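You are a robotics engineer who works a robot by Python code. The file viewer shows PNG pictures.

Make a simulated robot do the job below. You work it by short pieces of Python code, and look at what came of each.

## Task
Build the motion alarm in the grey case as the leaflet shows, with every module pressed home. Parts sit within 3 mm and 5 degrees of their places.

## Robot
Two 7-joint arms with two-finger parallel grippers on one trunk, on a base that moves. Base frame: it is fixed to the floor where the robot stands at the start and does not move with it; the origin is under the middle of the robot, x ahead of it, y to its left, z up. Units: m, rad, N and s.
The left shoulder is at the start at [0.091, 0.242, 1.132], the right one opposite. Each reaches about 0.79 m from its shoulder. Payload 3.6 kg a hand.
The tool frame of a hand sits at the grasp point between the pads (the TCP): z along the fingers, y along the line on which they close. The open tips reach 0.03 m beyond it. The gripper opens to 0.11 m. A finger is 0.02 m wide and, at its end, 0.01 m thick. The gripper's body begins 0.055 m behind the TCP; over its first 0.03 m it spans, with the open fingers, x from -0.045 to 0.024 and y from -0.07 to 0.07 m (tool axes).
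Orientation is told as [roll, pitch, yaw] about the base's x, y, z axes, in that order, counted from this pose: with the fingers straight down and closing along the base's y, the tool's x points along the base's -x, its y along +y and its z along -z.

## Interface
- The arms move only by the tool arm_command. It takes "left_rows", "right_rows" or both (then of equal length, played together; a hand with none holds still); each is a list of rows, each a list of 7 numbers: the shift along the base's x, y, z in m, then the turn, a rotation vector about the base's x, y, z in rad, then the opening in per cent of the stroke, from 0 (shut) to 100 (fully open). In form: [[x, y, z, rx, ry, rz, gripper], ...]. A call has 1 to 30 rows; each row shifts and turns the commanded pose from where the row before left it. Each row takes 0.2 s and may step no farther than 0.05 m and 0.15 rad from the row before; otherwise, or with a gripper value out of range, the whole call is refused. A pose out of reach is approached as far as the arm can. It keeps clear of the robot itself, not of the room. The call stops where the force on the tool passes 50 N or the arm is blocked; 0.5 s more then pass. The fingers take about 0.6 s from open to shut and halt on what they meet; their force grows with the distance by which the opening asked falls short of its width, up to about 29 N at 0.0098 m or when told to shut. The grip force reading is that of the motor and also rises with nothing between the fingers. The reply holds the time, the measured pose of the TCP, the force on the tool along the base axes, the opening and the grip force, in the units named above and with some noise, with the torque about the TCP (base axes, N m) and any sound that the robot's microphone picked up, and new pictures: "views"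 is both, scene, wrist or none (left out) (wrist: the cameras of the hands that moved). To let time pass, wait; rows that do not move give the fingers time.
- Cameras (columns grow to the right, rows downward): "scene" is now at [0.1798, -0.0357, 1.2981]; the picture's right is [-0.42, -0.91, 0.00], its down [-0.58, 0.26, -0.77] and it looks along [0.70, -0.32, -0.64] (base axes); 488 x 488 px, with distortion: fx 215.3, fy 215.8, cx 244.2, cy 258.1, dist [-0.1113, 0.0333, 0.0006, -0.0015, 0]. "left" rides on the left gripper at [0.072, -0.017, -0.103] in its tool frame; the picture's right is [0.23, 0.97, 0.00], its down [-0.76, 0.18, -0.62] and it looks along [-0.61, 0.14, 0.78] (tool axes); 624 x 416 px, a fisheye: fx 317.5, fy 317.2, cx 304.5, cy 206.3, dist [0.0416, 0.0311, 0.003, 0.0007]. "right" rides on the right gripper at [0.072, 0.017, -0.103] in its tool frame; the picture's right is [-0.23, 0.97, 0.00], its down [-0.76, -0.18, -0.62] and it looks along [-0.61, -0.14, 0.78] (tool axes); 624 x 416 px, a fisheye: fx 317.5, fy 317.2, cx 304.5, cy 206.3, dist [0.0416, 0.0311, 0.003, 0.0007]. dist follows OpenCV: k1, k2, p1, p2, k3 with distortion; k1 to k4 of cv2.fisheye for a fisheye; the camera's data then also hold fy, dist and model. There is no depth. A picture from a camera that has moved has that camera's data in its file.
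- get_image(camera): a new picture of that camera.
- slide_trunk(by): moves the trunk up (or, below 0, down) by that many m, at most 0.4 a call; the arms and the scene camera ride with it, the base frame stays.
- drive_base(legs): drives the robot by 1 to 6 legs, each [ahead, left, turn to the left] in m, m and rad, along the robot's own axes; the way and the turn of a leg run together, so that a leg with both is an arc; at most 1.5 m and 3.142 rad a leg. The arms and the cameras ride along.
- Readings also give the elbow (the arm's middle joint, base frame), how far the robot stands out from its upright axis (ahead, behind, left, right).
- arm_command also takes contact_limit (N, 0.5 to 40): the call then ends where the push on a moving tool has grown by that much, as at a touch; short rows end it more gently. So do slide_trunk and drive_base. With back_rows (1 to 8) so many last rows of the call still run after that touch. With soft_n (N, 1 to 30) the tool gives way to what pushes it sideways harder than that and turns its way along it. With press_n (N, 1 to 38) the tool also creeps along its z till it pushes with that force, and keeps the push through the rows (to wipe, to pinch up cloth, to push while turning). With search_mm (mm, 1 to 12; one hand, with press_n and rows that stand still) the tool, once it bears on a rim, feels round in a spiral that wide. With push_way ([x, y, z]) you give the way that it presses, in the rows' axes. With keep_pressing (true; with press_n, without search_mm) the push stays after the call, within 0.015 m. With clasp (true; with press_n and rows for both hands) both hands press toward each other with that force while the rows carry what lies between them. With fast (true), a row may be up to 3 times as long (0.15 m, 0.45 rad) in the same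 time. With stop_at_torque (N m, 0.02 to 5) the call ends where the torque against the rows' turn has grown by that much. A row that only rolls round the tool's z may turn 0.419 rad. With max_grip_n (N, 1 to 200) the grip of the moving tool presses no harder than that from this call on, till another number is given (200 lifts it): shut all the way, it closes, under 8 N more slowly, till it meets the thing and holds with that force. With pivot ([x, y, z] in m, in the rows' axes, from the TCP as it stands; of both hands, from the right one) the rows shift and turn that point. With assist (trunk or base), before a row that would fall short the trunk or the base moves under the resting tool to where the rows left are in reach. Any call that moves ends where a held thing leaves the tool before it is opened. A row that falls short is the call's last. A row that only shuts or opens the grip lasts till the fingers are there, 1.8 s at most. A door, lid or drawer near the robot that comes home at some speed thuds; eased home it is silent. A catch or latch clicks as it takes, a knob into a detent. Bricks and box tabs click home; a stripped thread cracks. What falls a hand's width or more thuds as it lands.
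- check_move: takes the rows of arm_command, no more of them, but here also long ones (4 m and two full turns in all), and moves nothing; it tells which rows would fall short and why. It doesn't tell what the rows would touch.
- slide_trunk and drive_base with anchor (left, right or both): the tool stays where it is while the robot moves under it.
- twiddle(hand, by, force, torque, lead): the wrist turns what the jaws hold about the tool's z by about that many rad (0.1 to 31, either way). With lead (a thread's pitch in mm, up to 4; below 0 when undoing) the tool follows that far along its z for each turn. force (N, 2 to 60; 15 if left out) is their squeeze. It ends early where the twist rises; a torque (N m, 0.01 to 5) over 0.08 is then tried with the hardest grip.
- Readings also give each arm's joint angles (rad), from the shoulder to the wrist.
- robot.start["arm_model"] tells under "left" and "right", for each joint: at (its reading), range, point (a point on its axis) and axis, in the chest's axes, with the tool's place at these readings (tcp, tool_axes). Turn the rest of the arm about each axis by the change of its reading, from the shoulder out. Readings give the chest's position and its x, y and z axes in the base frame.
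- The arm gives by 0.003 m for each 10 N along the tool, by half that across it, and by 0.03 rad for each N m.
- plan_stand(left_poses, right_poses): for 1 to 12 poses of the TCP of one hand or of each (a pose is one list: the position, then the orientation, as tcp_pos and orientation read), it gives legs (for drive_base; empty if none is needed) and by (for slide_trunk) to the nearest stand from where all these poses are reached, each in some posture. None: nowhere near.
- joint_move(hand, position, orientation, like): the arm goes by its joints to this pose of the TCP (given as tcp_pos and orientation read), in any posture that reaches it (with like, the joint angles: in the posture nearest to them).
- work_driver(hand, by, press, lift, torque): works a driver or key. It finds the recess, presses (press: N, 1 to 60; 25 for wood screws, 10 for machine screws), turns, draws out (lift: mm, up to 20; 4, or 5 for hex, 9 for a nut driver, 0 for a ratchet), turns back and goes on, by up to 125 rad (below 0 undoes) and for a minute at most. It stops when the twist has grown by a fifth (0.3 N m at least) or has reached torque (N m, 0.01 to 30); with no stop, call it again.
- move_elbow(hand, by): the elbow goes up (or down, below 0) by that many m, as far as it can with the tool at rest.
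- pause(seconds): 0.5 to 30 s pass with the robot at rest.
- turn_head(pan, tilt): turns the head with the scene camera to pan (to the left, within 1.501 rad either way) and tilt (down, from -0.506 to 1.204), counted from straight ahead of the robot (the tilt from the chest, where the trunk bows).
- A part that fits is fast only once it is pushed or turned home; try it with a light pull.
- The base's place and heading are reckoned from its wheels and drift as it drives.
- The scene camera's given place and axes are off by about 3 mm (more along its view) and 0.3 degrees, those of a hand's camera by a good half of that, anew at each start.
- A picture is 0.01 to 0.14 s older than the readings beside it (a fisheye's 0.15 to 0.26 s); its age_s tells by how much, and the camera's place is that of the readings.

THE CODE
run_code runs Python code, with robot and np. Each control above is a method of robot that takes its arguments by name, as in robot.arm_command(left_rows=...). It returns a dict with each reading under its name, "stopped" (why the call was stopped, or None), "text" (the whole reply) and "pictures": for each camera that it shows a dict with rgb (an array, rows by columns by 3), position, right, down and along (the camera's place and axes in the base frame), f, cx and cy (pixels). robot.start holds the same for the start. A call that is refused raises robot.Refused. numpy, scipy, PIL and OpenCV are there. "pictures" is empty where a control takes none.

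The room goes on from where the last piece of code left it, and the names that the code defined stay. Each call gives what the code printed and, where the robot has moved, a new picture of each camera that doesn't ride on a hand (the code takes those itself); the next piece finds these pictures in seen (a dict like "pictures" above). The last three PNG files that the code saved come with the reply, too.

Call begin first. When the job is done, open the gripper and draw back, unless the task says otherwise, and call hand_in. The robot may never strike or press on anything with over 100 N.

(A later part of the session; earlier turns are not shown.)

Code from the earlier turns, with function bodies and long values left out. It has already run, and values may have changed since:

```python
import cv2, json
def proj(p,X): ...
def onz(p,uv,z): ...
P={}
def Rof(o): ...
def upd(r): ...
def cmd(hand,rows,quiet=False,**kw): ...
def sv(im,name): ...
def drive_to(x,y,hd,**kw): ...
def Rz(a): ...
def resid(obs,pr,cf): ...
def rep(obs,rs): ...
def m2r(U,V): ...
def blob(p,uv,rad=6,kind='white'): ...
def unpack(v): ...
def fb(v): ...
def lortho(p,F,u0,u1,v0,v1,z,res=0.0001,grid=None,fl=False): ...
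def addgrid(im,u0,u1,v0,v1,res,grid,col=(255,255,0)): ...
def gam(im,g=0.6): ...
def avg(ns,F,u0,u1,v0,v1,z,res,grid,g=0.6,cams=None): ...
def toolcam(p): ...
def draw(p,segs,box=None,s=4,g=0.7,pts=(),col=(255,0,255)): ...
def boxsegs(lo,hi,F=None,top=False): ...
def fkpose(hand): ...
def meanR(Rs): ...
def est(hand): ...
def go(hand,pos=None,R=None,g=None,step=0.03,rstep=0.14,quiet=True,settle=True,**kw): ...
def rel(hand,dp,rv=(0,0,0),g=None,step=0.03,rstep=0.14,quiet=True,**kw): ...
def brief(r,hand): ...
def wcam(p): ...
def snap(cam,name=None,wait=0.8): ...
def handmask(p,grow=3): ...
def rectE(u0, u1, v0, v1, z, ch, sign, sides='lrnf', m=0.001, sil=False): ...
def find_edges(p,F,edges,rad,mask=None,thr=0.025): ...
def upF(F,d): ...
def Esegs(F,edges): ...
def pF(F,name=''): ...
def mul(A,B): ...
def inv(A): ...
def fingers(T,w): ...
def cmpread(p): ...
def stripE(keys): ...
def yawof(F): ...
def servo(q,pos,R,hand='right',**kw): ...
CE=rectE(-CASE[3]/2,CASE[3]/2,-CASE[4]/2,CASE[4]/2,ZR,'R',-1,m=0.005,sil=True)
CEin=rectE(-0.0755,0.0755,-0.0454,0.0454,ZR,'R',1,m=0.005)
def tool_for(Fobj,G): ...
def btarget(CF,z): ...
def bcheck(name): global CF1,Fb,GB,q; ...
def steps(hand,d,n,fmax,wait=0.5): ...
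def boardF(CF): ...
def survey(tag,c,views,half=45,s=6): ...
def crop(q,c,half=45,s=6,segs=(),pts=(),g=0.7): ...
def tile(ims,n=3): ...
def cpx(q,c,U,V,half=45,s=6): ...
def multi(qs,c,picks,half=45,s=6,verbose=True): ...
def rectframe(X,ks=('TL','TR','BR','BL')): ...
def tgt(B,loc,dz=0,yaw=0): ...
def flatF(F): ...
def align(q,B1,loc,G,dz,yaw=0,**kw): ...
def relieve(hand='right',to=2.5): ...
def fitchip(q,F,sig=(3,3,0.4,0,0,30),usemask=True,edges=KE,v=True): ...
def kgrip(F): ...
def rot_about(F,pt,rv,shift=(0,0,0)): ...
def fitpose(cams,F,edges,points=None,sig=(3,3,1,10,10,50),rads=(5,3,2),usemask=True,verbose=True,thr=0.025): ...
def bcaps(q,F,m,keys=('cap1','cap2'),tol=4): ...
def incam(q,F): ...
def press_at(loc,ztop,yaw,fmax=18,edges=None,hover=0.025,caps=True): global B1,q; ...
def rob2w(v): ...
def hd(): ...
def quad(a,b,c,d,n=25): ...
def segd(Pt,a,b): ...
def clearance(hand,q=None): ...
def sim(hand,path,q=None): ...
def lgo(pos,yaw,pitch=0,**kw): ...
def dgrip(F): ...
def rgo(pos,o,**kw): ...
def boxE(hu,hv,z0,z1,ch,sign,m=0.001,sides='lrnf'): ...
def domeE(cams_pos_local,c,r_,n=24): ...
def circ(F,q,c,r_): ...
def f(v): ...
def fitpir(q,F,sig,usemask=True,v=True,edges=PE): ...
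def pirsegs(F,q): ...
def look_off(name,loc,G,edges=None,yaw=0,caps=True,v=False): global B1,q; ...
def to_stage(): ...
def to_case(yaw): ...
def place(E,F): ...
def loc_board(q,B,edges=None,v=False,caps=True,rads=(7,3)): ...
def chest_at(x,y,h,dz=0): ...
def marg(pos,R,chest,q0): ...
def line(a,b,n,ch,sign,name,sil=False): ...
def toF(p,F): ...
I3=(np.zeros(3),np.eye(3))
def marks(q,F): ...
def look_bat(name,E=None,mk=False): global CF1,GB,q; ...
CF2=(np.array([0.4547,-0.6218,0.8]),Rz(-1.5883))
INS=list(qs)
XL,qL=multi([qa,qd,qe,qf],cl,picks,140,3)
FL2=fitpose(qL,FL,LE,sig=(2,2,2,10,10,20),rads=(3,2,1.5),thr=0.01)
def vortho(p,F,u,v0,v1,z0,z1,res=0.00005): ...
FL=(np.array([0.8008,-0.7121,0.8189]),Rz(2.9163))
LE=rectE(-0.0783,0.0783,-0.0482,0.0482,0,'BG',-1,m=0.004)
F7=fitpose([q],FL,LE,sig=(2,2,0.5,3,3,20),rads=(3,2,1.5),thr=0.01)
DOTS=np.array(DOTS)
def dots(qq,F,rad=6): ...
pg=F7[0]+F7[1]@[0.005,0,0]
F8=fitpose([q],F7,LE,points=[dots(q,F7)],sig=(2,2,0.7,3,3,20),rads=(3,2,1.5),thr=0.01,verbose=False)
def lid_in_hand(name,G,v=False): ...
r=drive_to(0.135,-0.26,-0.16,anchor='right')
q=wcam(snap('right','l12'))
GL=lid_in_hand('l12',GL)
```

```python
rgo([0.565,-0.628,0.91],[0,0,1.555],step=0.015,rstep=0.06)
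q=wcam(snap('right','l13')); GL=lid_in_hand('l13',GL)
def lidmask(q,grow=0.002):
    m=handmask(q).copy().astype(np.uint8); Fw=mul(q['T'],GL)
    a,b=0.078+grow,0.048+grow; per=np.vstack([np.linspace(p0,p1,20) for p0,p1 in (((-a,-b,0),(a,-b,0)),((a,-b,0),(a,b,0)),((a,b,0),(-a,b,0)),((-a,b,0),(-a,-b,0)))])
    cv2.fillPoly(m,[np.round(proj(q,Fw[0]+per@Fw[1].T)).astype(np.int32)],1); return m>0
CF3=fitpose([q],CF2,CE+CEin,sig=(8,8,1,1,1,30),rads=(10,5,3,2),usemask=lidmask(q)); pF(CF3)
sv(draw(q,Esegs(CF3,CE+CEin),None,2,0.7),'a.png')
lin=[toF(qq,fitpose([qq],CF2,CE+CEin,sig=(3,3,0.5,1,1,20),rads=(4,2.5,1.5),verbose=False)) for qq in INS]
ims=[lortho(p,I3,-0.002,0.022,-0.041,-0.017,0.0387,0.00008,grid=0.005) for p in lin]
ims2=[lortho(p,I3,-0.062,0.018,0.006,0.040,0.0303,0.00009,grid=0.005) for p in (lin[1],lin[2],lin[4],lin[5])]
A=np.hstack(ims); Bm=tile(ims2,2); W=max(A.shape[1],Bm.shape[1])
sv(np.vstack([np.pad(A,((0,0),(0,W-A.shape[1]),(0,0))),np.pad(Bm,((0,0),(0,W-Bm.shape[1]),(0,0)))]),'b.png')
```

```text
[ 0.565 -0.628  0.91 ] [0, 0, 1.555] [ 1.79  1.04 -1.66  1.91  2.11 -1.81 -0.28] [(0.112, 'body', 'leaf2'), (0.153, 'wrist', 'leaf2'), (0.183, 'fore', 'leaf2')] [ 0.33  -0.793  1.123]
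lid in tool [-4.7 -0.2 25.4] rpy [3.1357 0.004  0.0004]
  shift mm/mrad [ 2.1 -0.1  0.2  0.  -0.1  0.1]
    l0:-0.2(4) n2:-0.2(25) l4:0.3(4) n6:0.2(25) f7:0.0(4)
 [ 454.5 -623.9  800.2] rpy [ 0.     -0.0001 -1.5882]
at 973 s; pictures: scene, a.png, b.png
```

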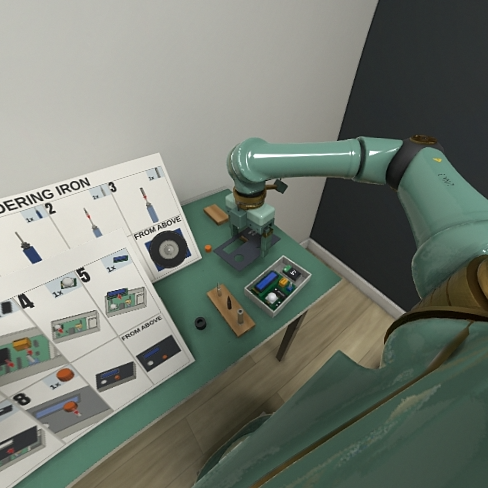

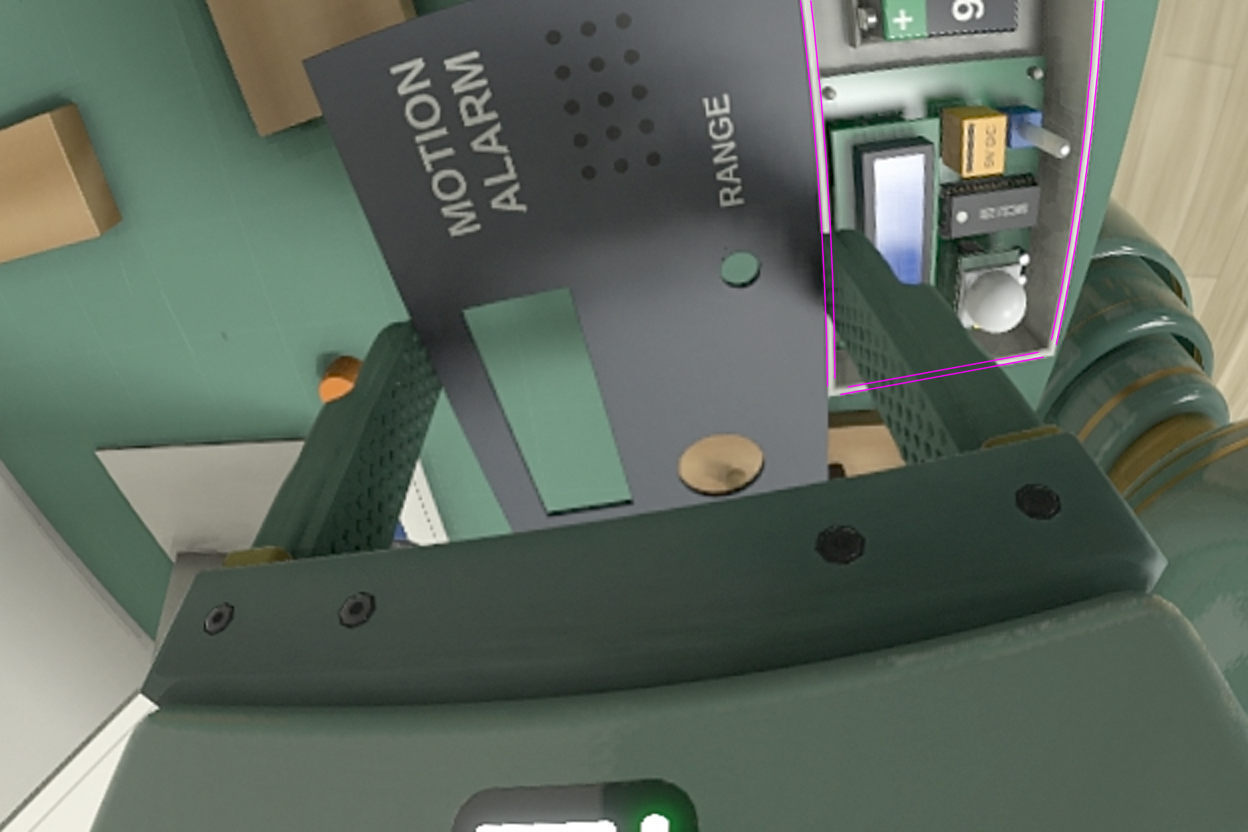

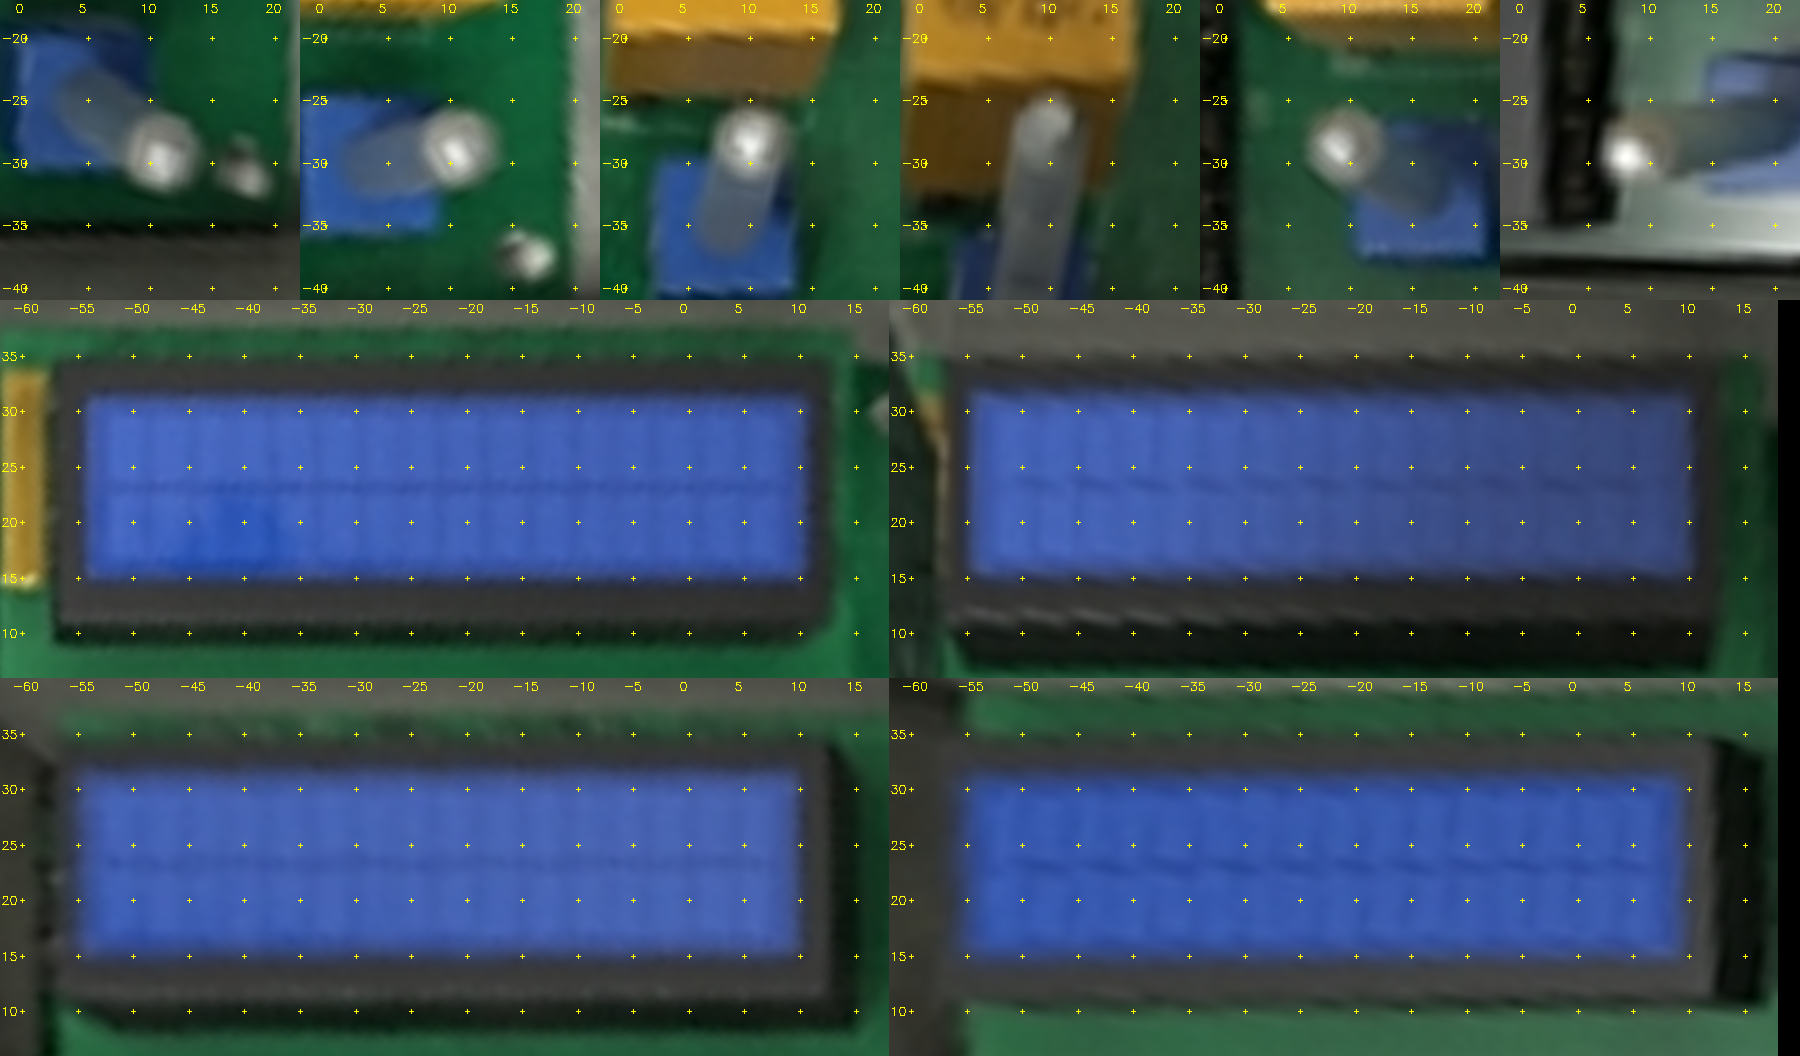

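```python
SC=rectE(-0.0544,0.0102,0.0151,0.0313,0.0305,'B',-1,m=0.001)
SCF=[]
for E in SC:
    F=fitpose(lin[:5],I3,[E],sig=(2,2,0,0,0,0),rads=(2.5,1.5),verbose=False); print(E['name'],np.round(F[0]*1000,2))
F=fitpose(lin,I3,SC,sig=(2,2,2,0,0,10),rads=(2.5,1.5)); pF(F,'screen corr'); SC=place(SC,F)
SHAFT=np.array([0.0102,-0.0292,0.040])
LOCL=np.array([0,0,0.0314])
def winmask(q):
    m=lidmask(q).astype(np.uint8); Fw=mul(q['T'],GL)
    u0,u1,v0,v1=-0.0555,0.0135,0.0105,0.0345
    per=np.vstack([np.linspace(p0,p1,10) for p0,p1 in (((u0,v0,0),(u1,v0,0)),((u1,v0,0),(u1,v1,0)),((u1,v1,0),(u0,v1,0)),((u0,v1,0),(u0,v0,0)))])
    cv2.fillPoly(m,[np.round(proj(q,Fw[0]+per@Fw[1].T)).astype(np.int32)],0); return (m>0)|handmask(q,4)
def circ(F,c,r_,n=20): 
    t=np.linspace(0,2*np.pi,n+1); X=F[0]+(np.array(c)+r_*np.stack([np.cos(t),np.sin(t),0*t],1))@F[1].T; return list(zip(X[:-1],X[1:]))
def look_lid(name):
    global q,CF3,GL
    q=wcam(snap('right',name)); GL=lid_in_hand(name,GL)
    CF3=(np.r_[CF3[0][:2],0.8001],Rz(yawof(CF3)))
    CF3=fitpose([q],CF3,SC,sig=(3,3,0.3,0.5,0.5,4),rads=(4,2.5,1.5),usemask=winmask(q)); pF(CF3,'case')
    off=mul(inv(tgt(CF3,LOCL)),mul(q['T'],GL)); pF(off,'off'); 
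    sg=Esegs(CF3,SC)+circ(CF3,SHAFT,0.003)
    sv(np.hstack([draw(q,[],(200,90,420,280),4),draw(q,sg,(200,90,420,280),4)]),'a.png'); return off
align(q,CF3,LOCL,GL,0.045,step=0.015)
q=wcam(snap('right','l14')); sv(draw(q,Esegs(CF3,CE+SC),None,2),'b.png')
align(q,CF3,LOCL,GL,0.022,step=0.005,contact_limit=2.5)
off=look_lid('l15')
```

```text
l [-0.08 -0.01  0.  ]
r [ 0.12 -0.01  0.  ]
n [-0.01 -0.05  0.  ]
f [-0.02 -0.1   0.  ]
  shift mm/mrad [-0.  -0.4  0.8  0.   0.   0.7]
    r1:-0.3(7) n2:-0.1(24) f3:0.0(23)
    l0:0.1(7) r1:0.1(6) n2:0.0(30) f3:0.0(30)
    l0:0.0(1) r1:0.2(5) n2:0.0(30) f3:0.1(29)
    l0:-0.2(2) r1:0.1(2) n2:-0.1(28)
    l0:0.2(5) r1:0.2(6) n2:0.2(26) f3:-0.1(25)
    l0:-0.1(5) r1:0.3(6) n2:0.1(23) f3:-0.0(23)
screen corr [-0.  -0.4  0.8] rpy [0.     0.     0.0007]
  servo [-111.8   -0.9   -7.4] [ 7.1 -9.1 -5.1]
  servo [ -0.3   0.2 -22.9] [-2.8  5.1  4. ]
lid in tool [-4.7 -0.2 25.4] rpy [3.1369 0.0036 0.001 ]
  shift mm/mrad [-0.6  1.  -0.  -0.  -0.   0.2]
    l0:0.0(7) n2:-0.0(26) f3:0.0(26)
case [ 455.5 -623.3  800.1] rpy [-0.     -0.     -1.5881]
off [-0.4 -1.1 21.6] rpy [-0.0024 -0.002  -0.0039]
at 978 s; pictures: scene, b.png, a.png
```

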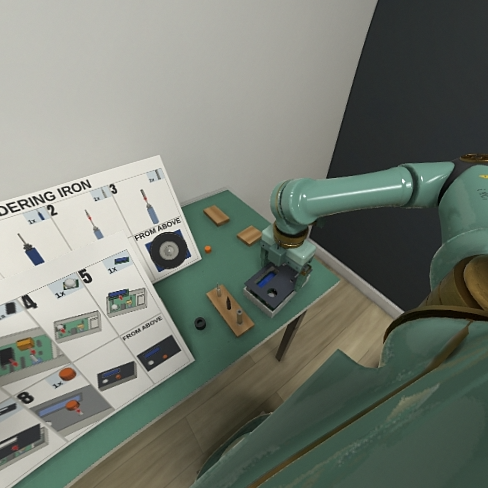

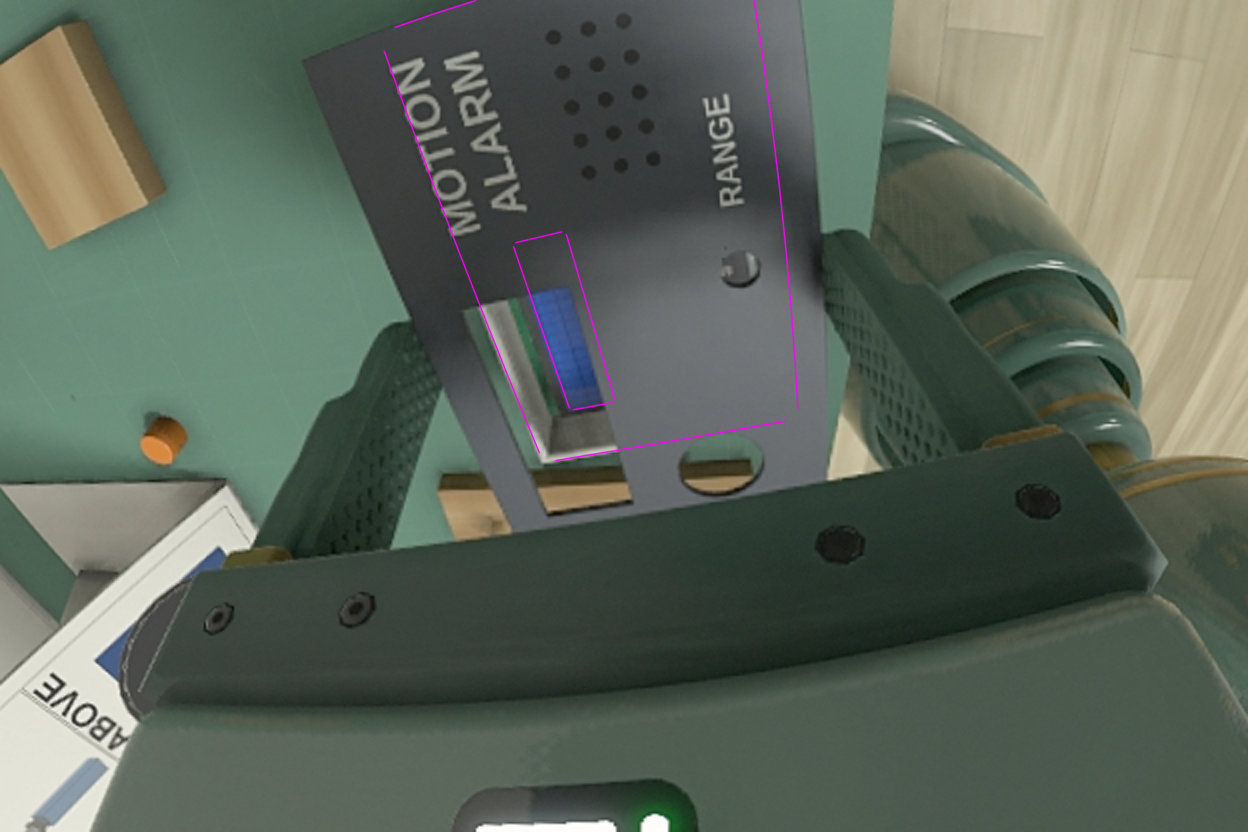

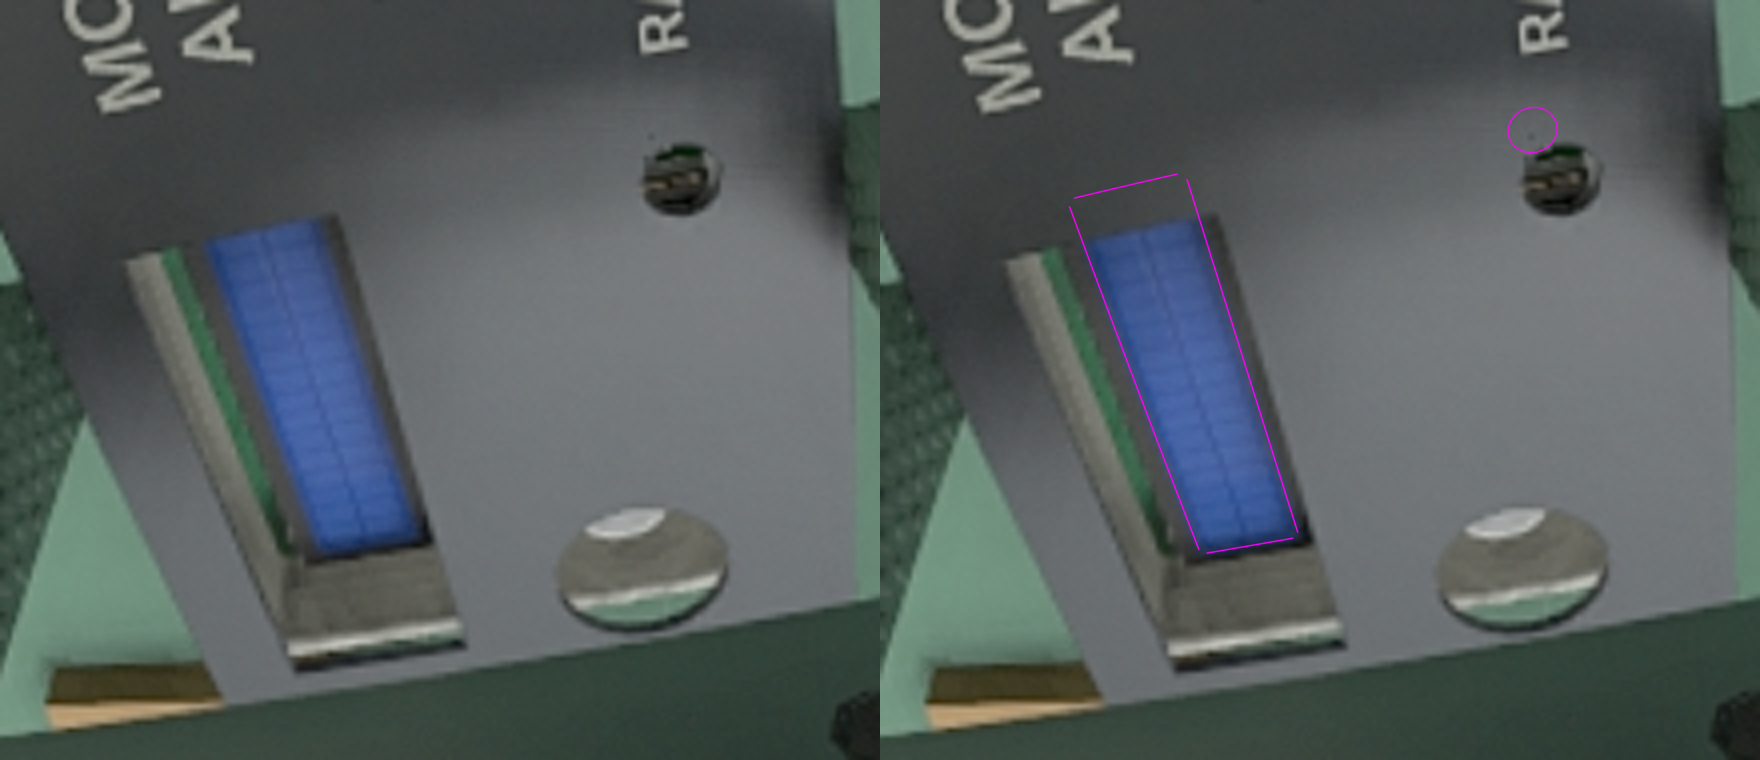

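```python
align(q,CF3,LOCL,GL,0.013,step=0.003,contact_limit=2.5)
off=look_lid('l16'); import shutil; shutil.copy('a.png','b.png')
r=align(q,CF3,LOCL,GL,0.007,step=0.0015,contact_limit=2.0); brief(r,'right')
off=look_lid('l17')
```

```text
servo [ 1.1 -0.4 -8.6] [ 2.  -2.4  3.9]
lid in tool [-4.7 -0.2 25.4] rpy [3.1363 0.0042 0.0011]
  shift mm/mrad [-0.6  0.3  0.   0.   0.  -1.1]
    l0:0.0(7) n2:-0.0(29) f3:0.0(29)
case [ 455.8 -622.8  800.1] rpy [ 0.      0.     -1.5891]
off [ 0.9 -0.4 13.9] rpy [-0.0016 -0.0025  0.0052]
  servo [ 0.4  0.9 -6.9] [ 2.5 -1.6 -5.2]
right t 981.2 pos [0.454, -0.6278, 0.8644] ori [-0.008, -0.008, 1.55] F [0.7, -0.2, -1.1] T [-0.02, -0.01, -0.03] w 0.0952 ff 28.6 
lid in tool [-4.7 -0.2 25.4] rpy [3.1387 0.0047 0.0007]
  shift mm/mrad [ 0.  -0.9 -0.  -0.  -0.   0.1]
    r1:-0.0(9) n2:0.0(29) f3:-0.0(29)
case [ 454.9 -622.8  800.1] rpy [-0.     -0.     -1.5891]
off [0.4 0.6 6.5] rpy [ 0.0049  0.0028 -0.0028]
at 982 s; pictures: scene, b.png, a.png
```

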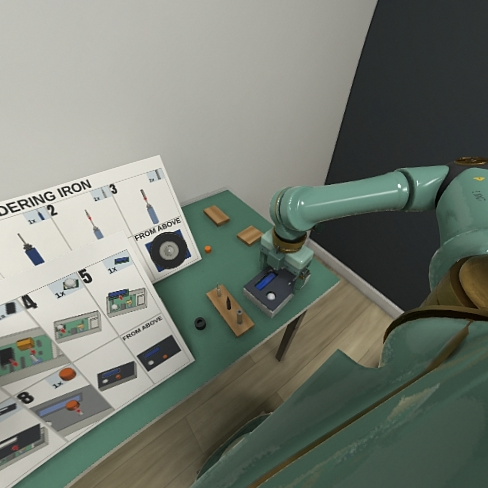

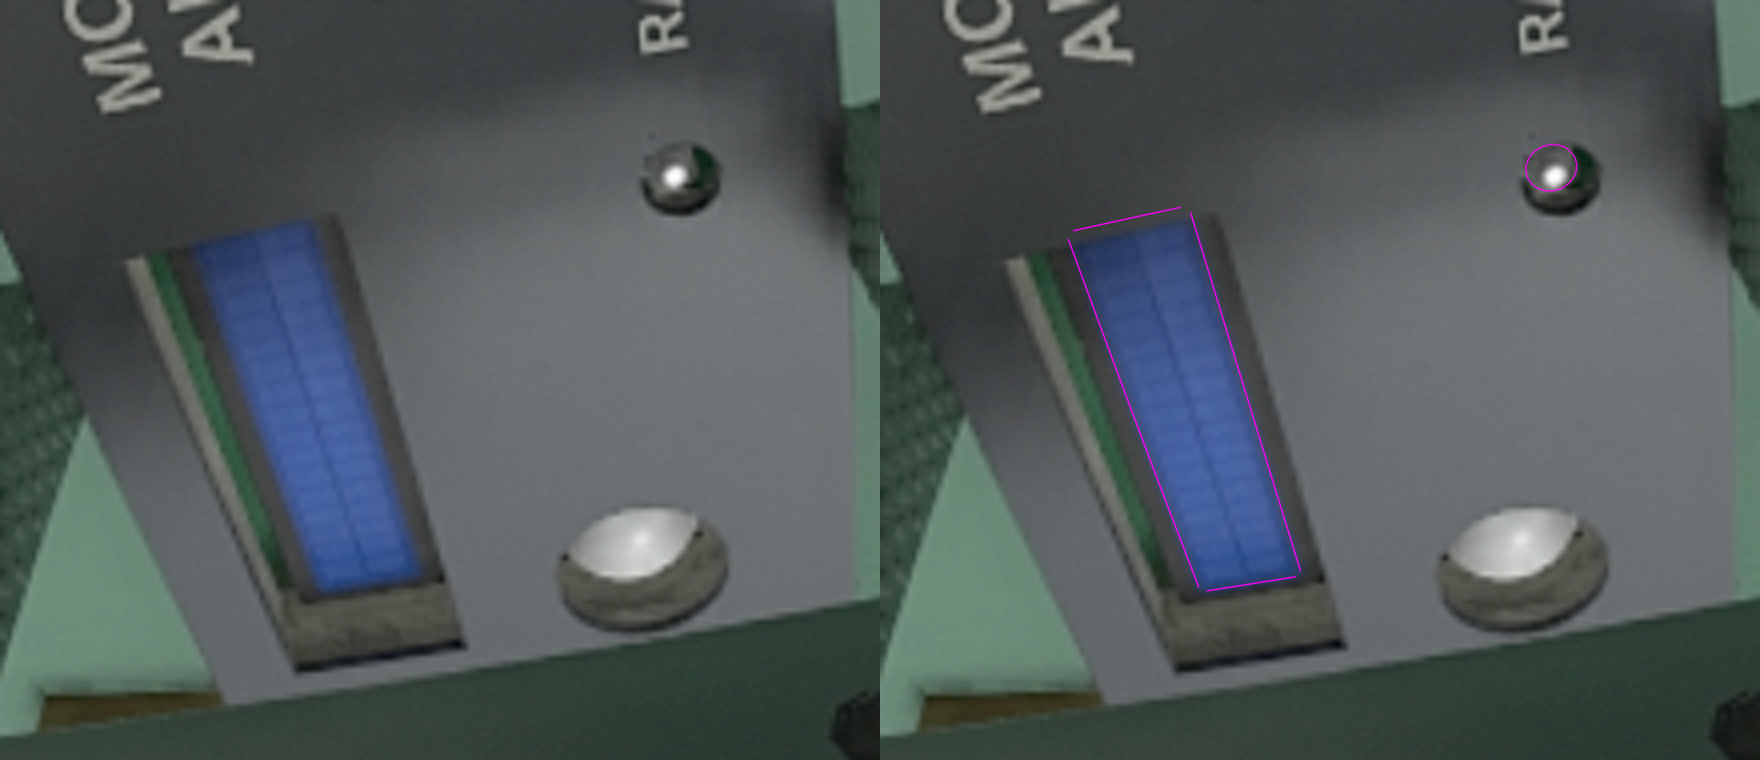

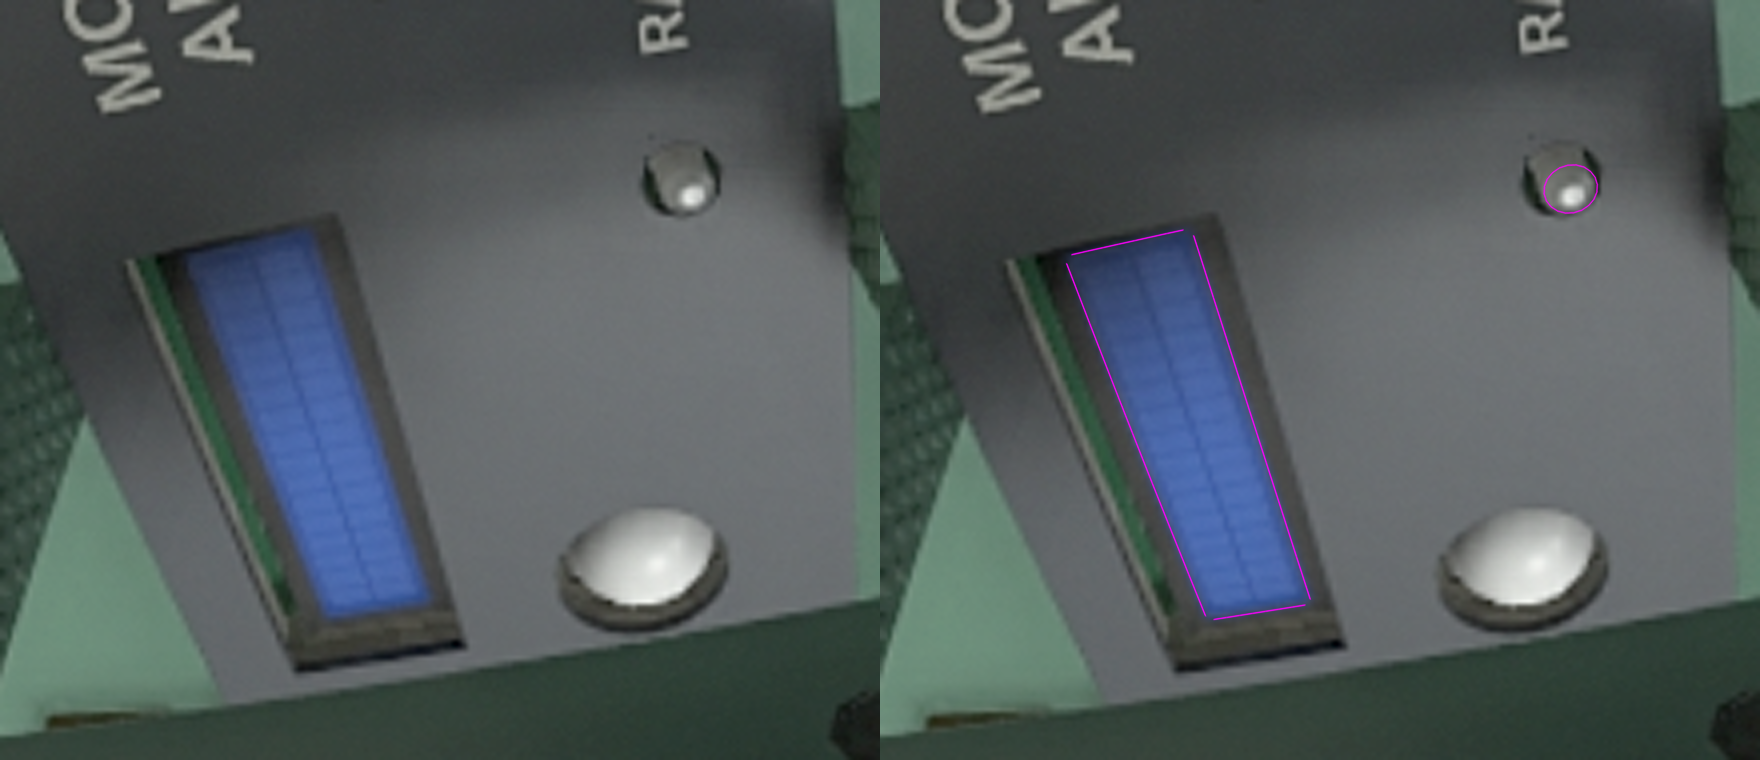

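```python
rel('right',[-0.0003,0.0002,-0.0008])
r=steps('right',(0,0,-0.0007),10,3.5)
off=look_lid('l18')
```

```text
0 fk [ 454.1 -627.3  860.6] z 0.8622 F [-0.7  0.4 -0.3] T [-0.04, -0.03, 0.04] w 0.0952 []
1 fk [ 454.8 -627.1  860.3] z 0.8617 F [ 0.3  0.5 -0.3] T [0.0, -0.01, 0.02] w 0.0952 []
2 fk [ 455.  -627.7  859.6] z 0.8607 F [ 0.6  0.1 -0.8] T [-0.03, 0.0, 0.02] w 0.0952 []
3 fk [ 455.2 -627.9  859.3] z 0.8602 F [-0.7  0.  -0.2] T [0.0, -0.02, -0.03] w 0.0952 []
4 fk [ 455.  -628.3  858.7] z 0.8597 F [0.4 0.8 0.7] T [-0.03, 0.06, 0.03] w 0.0952 []
5 fk [ 454.7 -627.7  858.8] z 0.8597 F [ 0.9 -1.4  1.4] T [-0.04, 0.06, 0.06] w 0.0952 []
6 fk [ 455.2 -628.1  858.6] z 0.8594 F [-0.8 -1.4  3.3] T [-0.02, 0.18, 0.04] w 0.0952 []
lid in tool [-4.7 -0.3 25.3] rpy [3.1356 0.0049 0.0013]
  shift mm/mrad [-0.5  0.6  0.  -0.   0.  -1.1]
    r1:0.0(9) n2:0.0(27) f3:0.0(28)
case [ 455.6 -622.3  800.1] rpy [-0.      0.     -1.5902]
off [ 0.1 -0.2  2.3] rpy [-0.0028  0.0013 -0.0022]
at 990 s; pictures: scene, a.png
```

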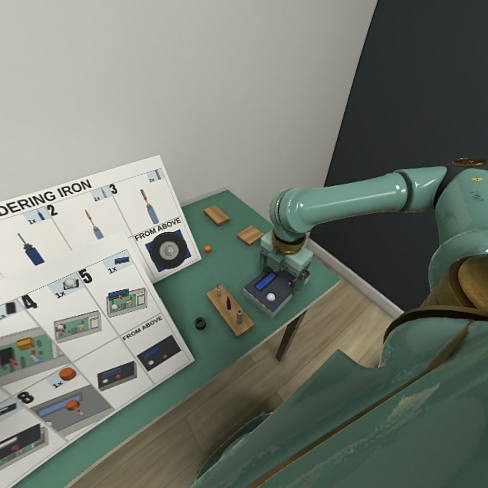

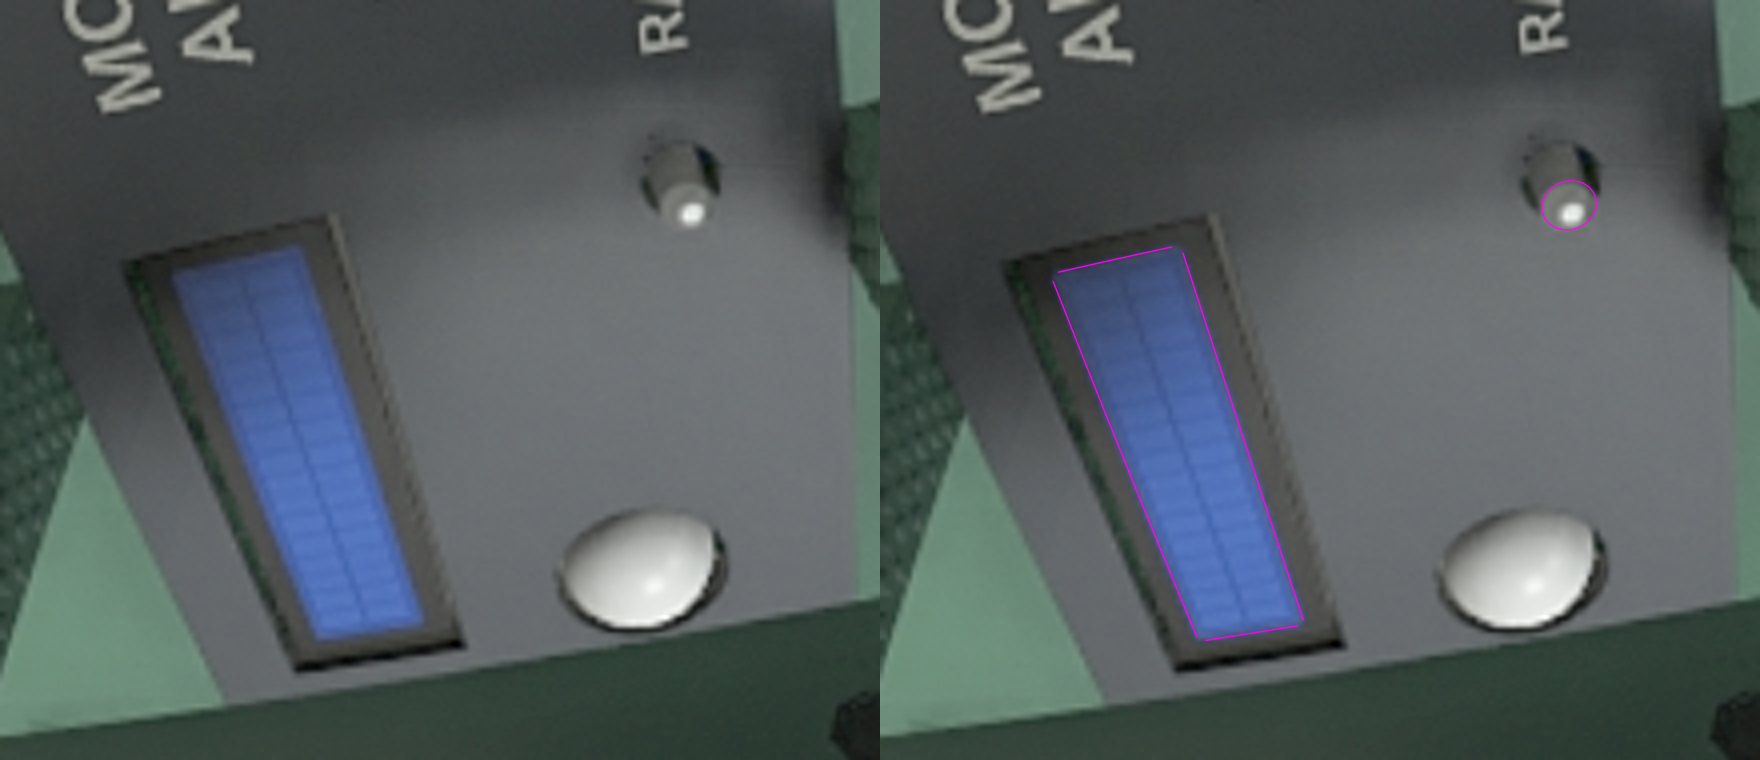

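```python
rel('right',[0,0,0.0006]); r=upd(robot.pause(seconds=0.5)); brief(r,'right')
r=cmd('right',[[0,0,0,0,0,0,95]],quiet=True); brief(r,'right')
q=wcam(snap('right','l19')); G2=lid_in_hand('l19',GL)
r=rel('right',[0,0,0.04],step=0.005,contact_limit=3); brief(r,'right')
q=wcam(snap('right','l20'))
FLn=fitpose([q],tgt(CF3,LOCL,0.001),LE,points=[dots(q,tgt(CF3,LOCL,0.001),5)],sig=(2,2,2,20,20,20),rads=(3,2,1.5),thr=0.01,verbose=False); pF(mul(inv(CF3),FLn),'lid in case')
sv(draw(q,[],None,2),'a.png')
```

```text
right t 990.5 pos [0.454, -0.6272, 0.8594] ori [-0.003, -0.006, 1.552] F [-0.6, -1.6, 4.3] T [-0.04, 0.18, 0.02] w 0.0952 ff 28.8 
right t 991.1 pos [0.4542, -0.6274, 0.8594] ori [-0.007, -0.014, 1.55] F [-0.4, -0.3, -0.4] T [0.0, 0.0, -0.06] w 0.1043 ff 0.1 
lid in tool [-4.6  0.1 26.5] rpy [3.1363 0.0121 0.0001]
right t 994.0 pos [0.4538, -0.627, 0.8996] ori [-0.009, -0.014, 1.55] F [-0.2, -0.3, 0.4] T [0.0, -0.01, -0.01] w 0.1043 ff 0.0 
lid in case [ 0.1 -0.4 31.9] rpy [ 0.0058  0.001  -0.0001]
at 995 s; pictures: scene, a.png
```

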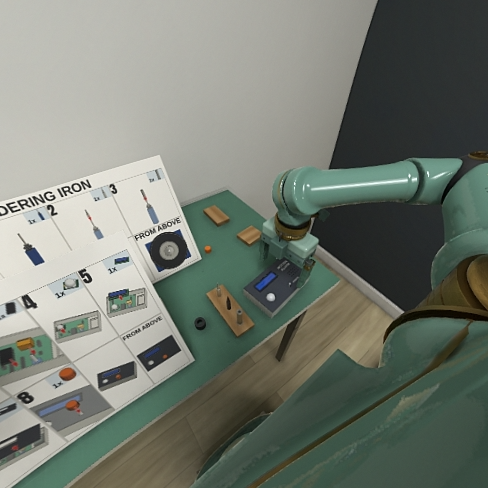

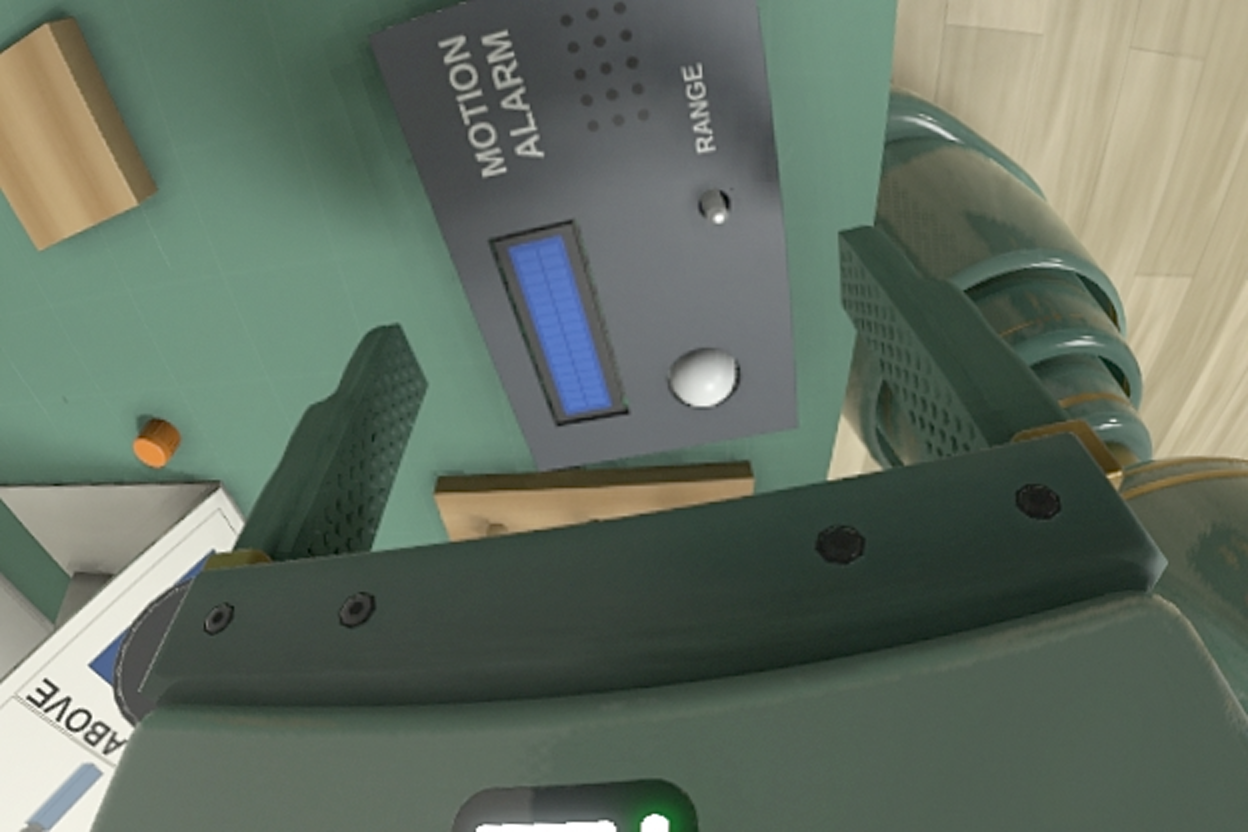

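```python
cmd('right',[[0,0,0,0,0,0,0]],quiet=True)
def press_lid(u,v,fmax=22):
    p=CF3[0]+CF3[1]@[u,v,0.0314+0.03]
    t,_=est('right')
    go('right',p+[0,0,max(0.022,t[2]-p[2])],Rof([0,0,yawof(CF3)+np.pi]),step=0.02)
    r=go('right',p+[0,0,0.005],Rof([0,0,yawof(CF3)+np.pi]),step=0.005,contact_limit=3)
    r=rel('right',[0,0,-0.008],step=0.001,contact_limit=2.5)
    r=steps('right',(0,0,-0.0012),14,fmax)
    relieve(to=4)
    rel('right',[0,0,0.022],step=0.006)
press_lid(0,-0.003)
```

```text
right t 1001.3 pos [0.4523, -0.621, 0.8625] ori [0.0, 0.007, 1.552] F [-0.5, -0.3, 2.0] T [-0.01, -0.01, -0.01] w 0.0 ff 21.7 STOP
   > stopped in row 8 (right hand): the force on the tool changed by as much as was asked; the commanded pose now lies on the row's line, as far along as the tool got
0 fk [ 452.3 -622.9  862.2] z 0.8624 F [ 0.7 -0.2  4.2] T [0.02, -0.02, -0.02] w 0.0 []
1 fk [ 452.8 -622.7  862.4] z 0.8624 F [-1.7 -0.1  7.1] T [-0.06, 0.04, 0.0] w 0.0 []
2 fk [ 452.5 -623.   861.9] z 0.8624 F [-0.6 -1.9  9. ] T [-0.08, 0.01, 0.02] w 0.0 []
3 fk [ 452.7 -622.4  862.1] z 0.8623 F [-0.4 -2.3 11.4] T [-0.09, 0.02, -0.01] w 0.0 []
4 fk [ 451.9 -622.4  861.7] z 0.8623 F [ 0.7 -1.6 14.4] T [-0.08, 0.02, -0.02] w 0.0 []
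5 fk [ 453.2 -622.7  861.9] z 0.8623 F [ 0.5 -0.9 20. ] T [-0.11, 0.02, -0.03] w 0.0 ['heard: snap']
6 fk [ 452.8 -621.9  861.4] z 0.8623 F [-0.7 -1.1 22. ] T [-0.07, 0.02, 0.01] w 0.0 []
right t 1009.9 pos [0.4521, -0.621, 0.8626] ori [-0.004, 0.0, 1.551] F [2.2, -0.2, 3.1] T [-0.02, -0.1, -0.03] w 0.0 ff 21.2
at 1011 s; pictures: scene
```

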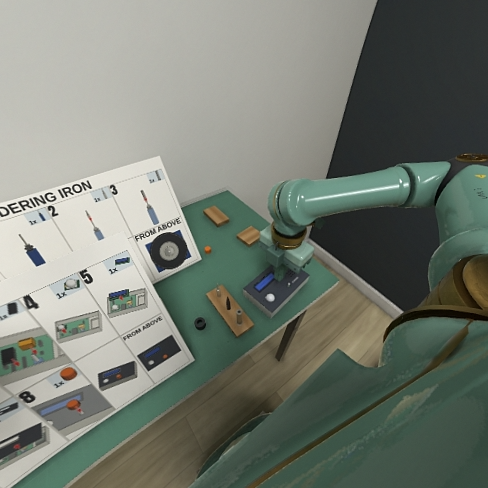

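```python
press_lid(0.058,0.0,16)
press_lid(-0.068,0.012,16)
rgo([0.455,-0.62,0.95],[0,0,1.555],g=80)
rgo([0.45,-0.70,0.93],[0,0,1.555])
rgo([0.45,-0.72,0.90],[0,-0.5,1.555])
q=wcam(snap('right','l21')); print(q['position'])
sv(draw(q,[],(140,40,480,280),4.5),'a.png')
```

```text
right t 1016.1 pos [0.455, -0.679, 0.8612] ori [0.002, 0.0, 1.55] F [-0.6, -0.7, 0.9] T [-0.03, 0.05, 0.01] w 0.0 ff 21.2 STOP
   > stopped in row 7 (right hand): the force on the tool changed by as much as was asked; the commanded pose now lies on the row's line, as far along as the tool got
0 fk [ 455.4 -680.7  862. ] z 0.8612 F [0.5 1.6 3. ] T [0.02, 0.06, -0.02] w 0.0 []
1 fk [ 454.9 -680.4  861.6] z 0.8611 F [-0.4  0.8  6.4] T [0.04, 0.0, -0.04] w 0.0 []
2 fk [ 454.9 -680.3  861.7] z 0.8611 F [0.3 0.6 8.7] T [0.04, 0.0, 0.03] w 0.0 []
3 fk [ 454.4 -680.4  861.3] z 0.861 F [-0.3  1.1 10.8] T [0.03, 0.05, -0.03] w 0.0 []
4 fk [ 454.8 -681.5  861.5] z 0.861 F [-1.1  0.5 13.4] T [0.04, 0.06, 0.03] w 0.0 []
5 fk [ 455.3 -681.3  861.9] z 0.8609 F [-0.7 -1.1 17.5] T [0.04, 0.07, 0.02] w 0.0 []
right t 1023.9 pos [0.4549, -0.6788, 0.8613] ori [0.0, 0.0, 1.552] F [0.1, -1.3, 1.7] T [-0.03, 0.02, -0.01] w 0.0 ff 21.1 
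right t 1031.1 pos [0.4697, -0.5538, 0.862] ori [0.002, 0.0, 1.551] F [-1.5, 0.5, 0.6] T [0.0, 0.01, 0.0] w 0.0 ff 21.2 STOP
   > stopped in row 7 (right hand): the force on the tool changed by as much as was asked; the commanded pose now lies on the row's line, as far along as the tool got
0 fk [ 468.7 -554.3  862.4] z 0.8619 F [ 1.9 -0.3  3.4] T [-0.02, -0.02, -0.03] w 0.0 []
1 fk [ 468.9 -554.9  862.5] z 0.8618 F [ 2.2 -0.1  6.3] T [0.02, -0.03, -0.01] w 0.0 []
2 fk [ 468.9 -554.3  862.5] z 0.8618 F [ 0.1 -1.9  9.4] T [-0.07, 0.01, 0.02] w 0.0 []
3 fk [ 468.3 -554.   862.1] z 0.8617 F [ 0.9 -0.8 11.4] T [-0.12, -0.04, 0.02] w 0.0 []
4 fk [ 469.  -554.9  861.5] z 0.8617 F [-0.4  0.6 13.7] T [-0.04, 0.0, 0.01] w 0.0 []
5 fk [ 468.6 -554.9  861.2] z 0.8616 F [-0.7  0.7 19.6] T [-0.04, 0.03, -0.02] w 0.0 []
right t 1039.1 pos [0.4687, -0.5539, 0.8617] ori [-0.001, -0.001, 1.552] F [0.1, 0.2, 1.6] T [0.0, 0.01, -0.01] w 0.0 ff 21.3 
[ 0.455 -0.62   0.95 ] [0, 0, 1.555] [ 1.82  1.32 -1.6   2.34  2.21 -1.91 -0.07] [(0.207, 'body', 'leaf1'), (0.222, 'body', 'leaf2'), (0.224, 'wrist', 'leaf1')] [ 0.244 -0.82   1.137]
[ 0.45 -0.7   0.93] [0, 0, 1.555] [ 1.74  1.5  -1.58  2.2   2.14 -1.87 -0.42] [(0.246, 'body', 'leaf2'), (0.285, 'body', 'leaf1'), (0.286, 'wrist', 'leaf2')] [ 0.188 -0.826  1.13 ]
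[ 0.45 -0.72  0.9 ] [0, -0.5, 1.555] [ 1.61  1.57 -1.62  1.87  2.48 -1.57 -1.06] [(0.266, 'body', 'leaf2'), (0.308, 'wrist', 'leaf2'), (0.344, 'body', 'leaf1')] [ 0.167 -0.825  1.126]
[ 0.4342 -0.8332  0.9549]
at 1046 s; pictures: scene, a.png
```

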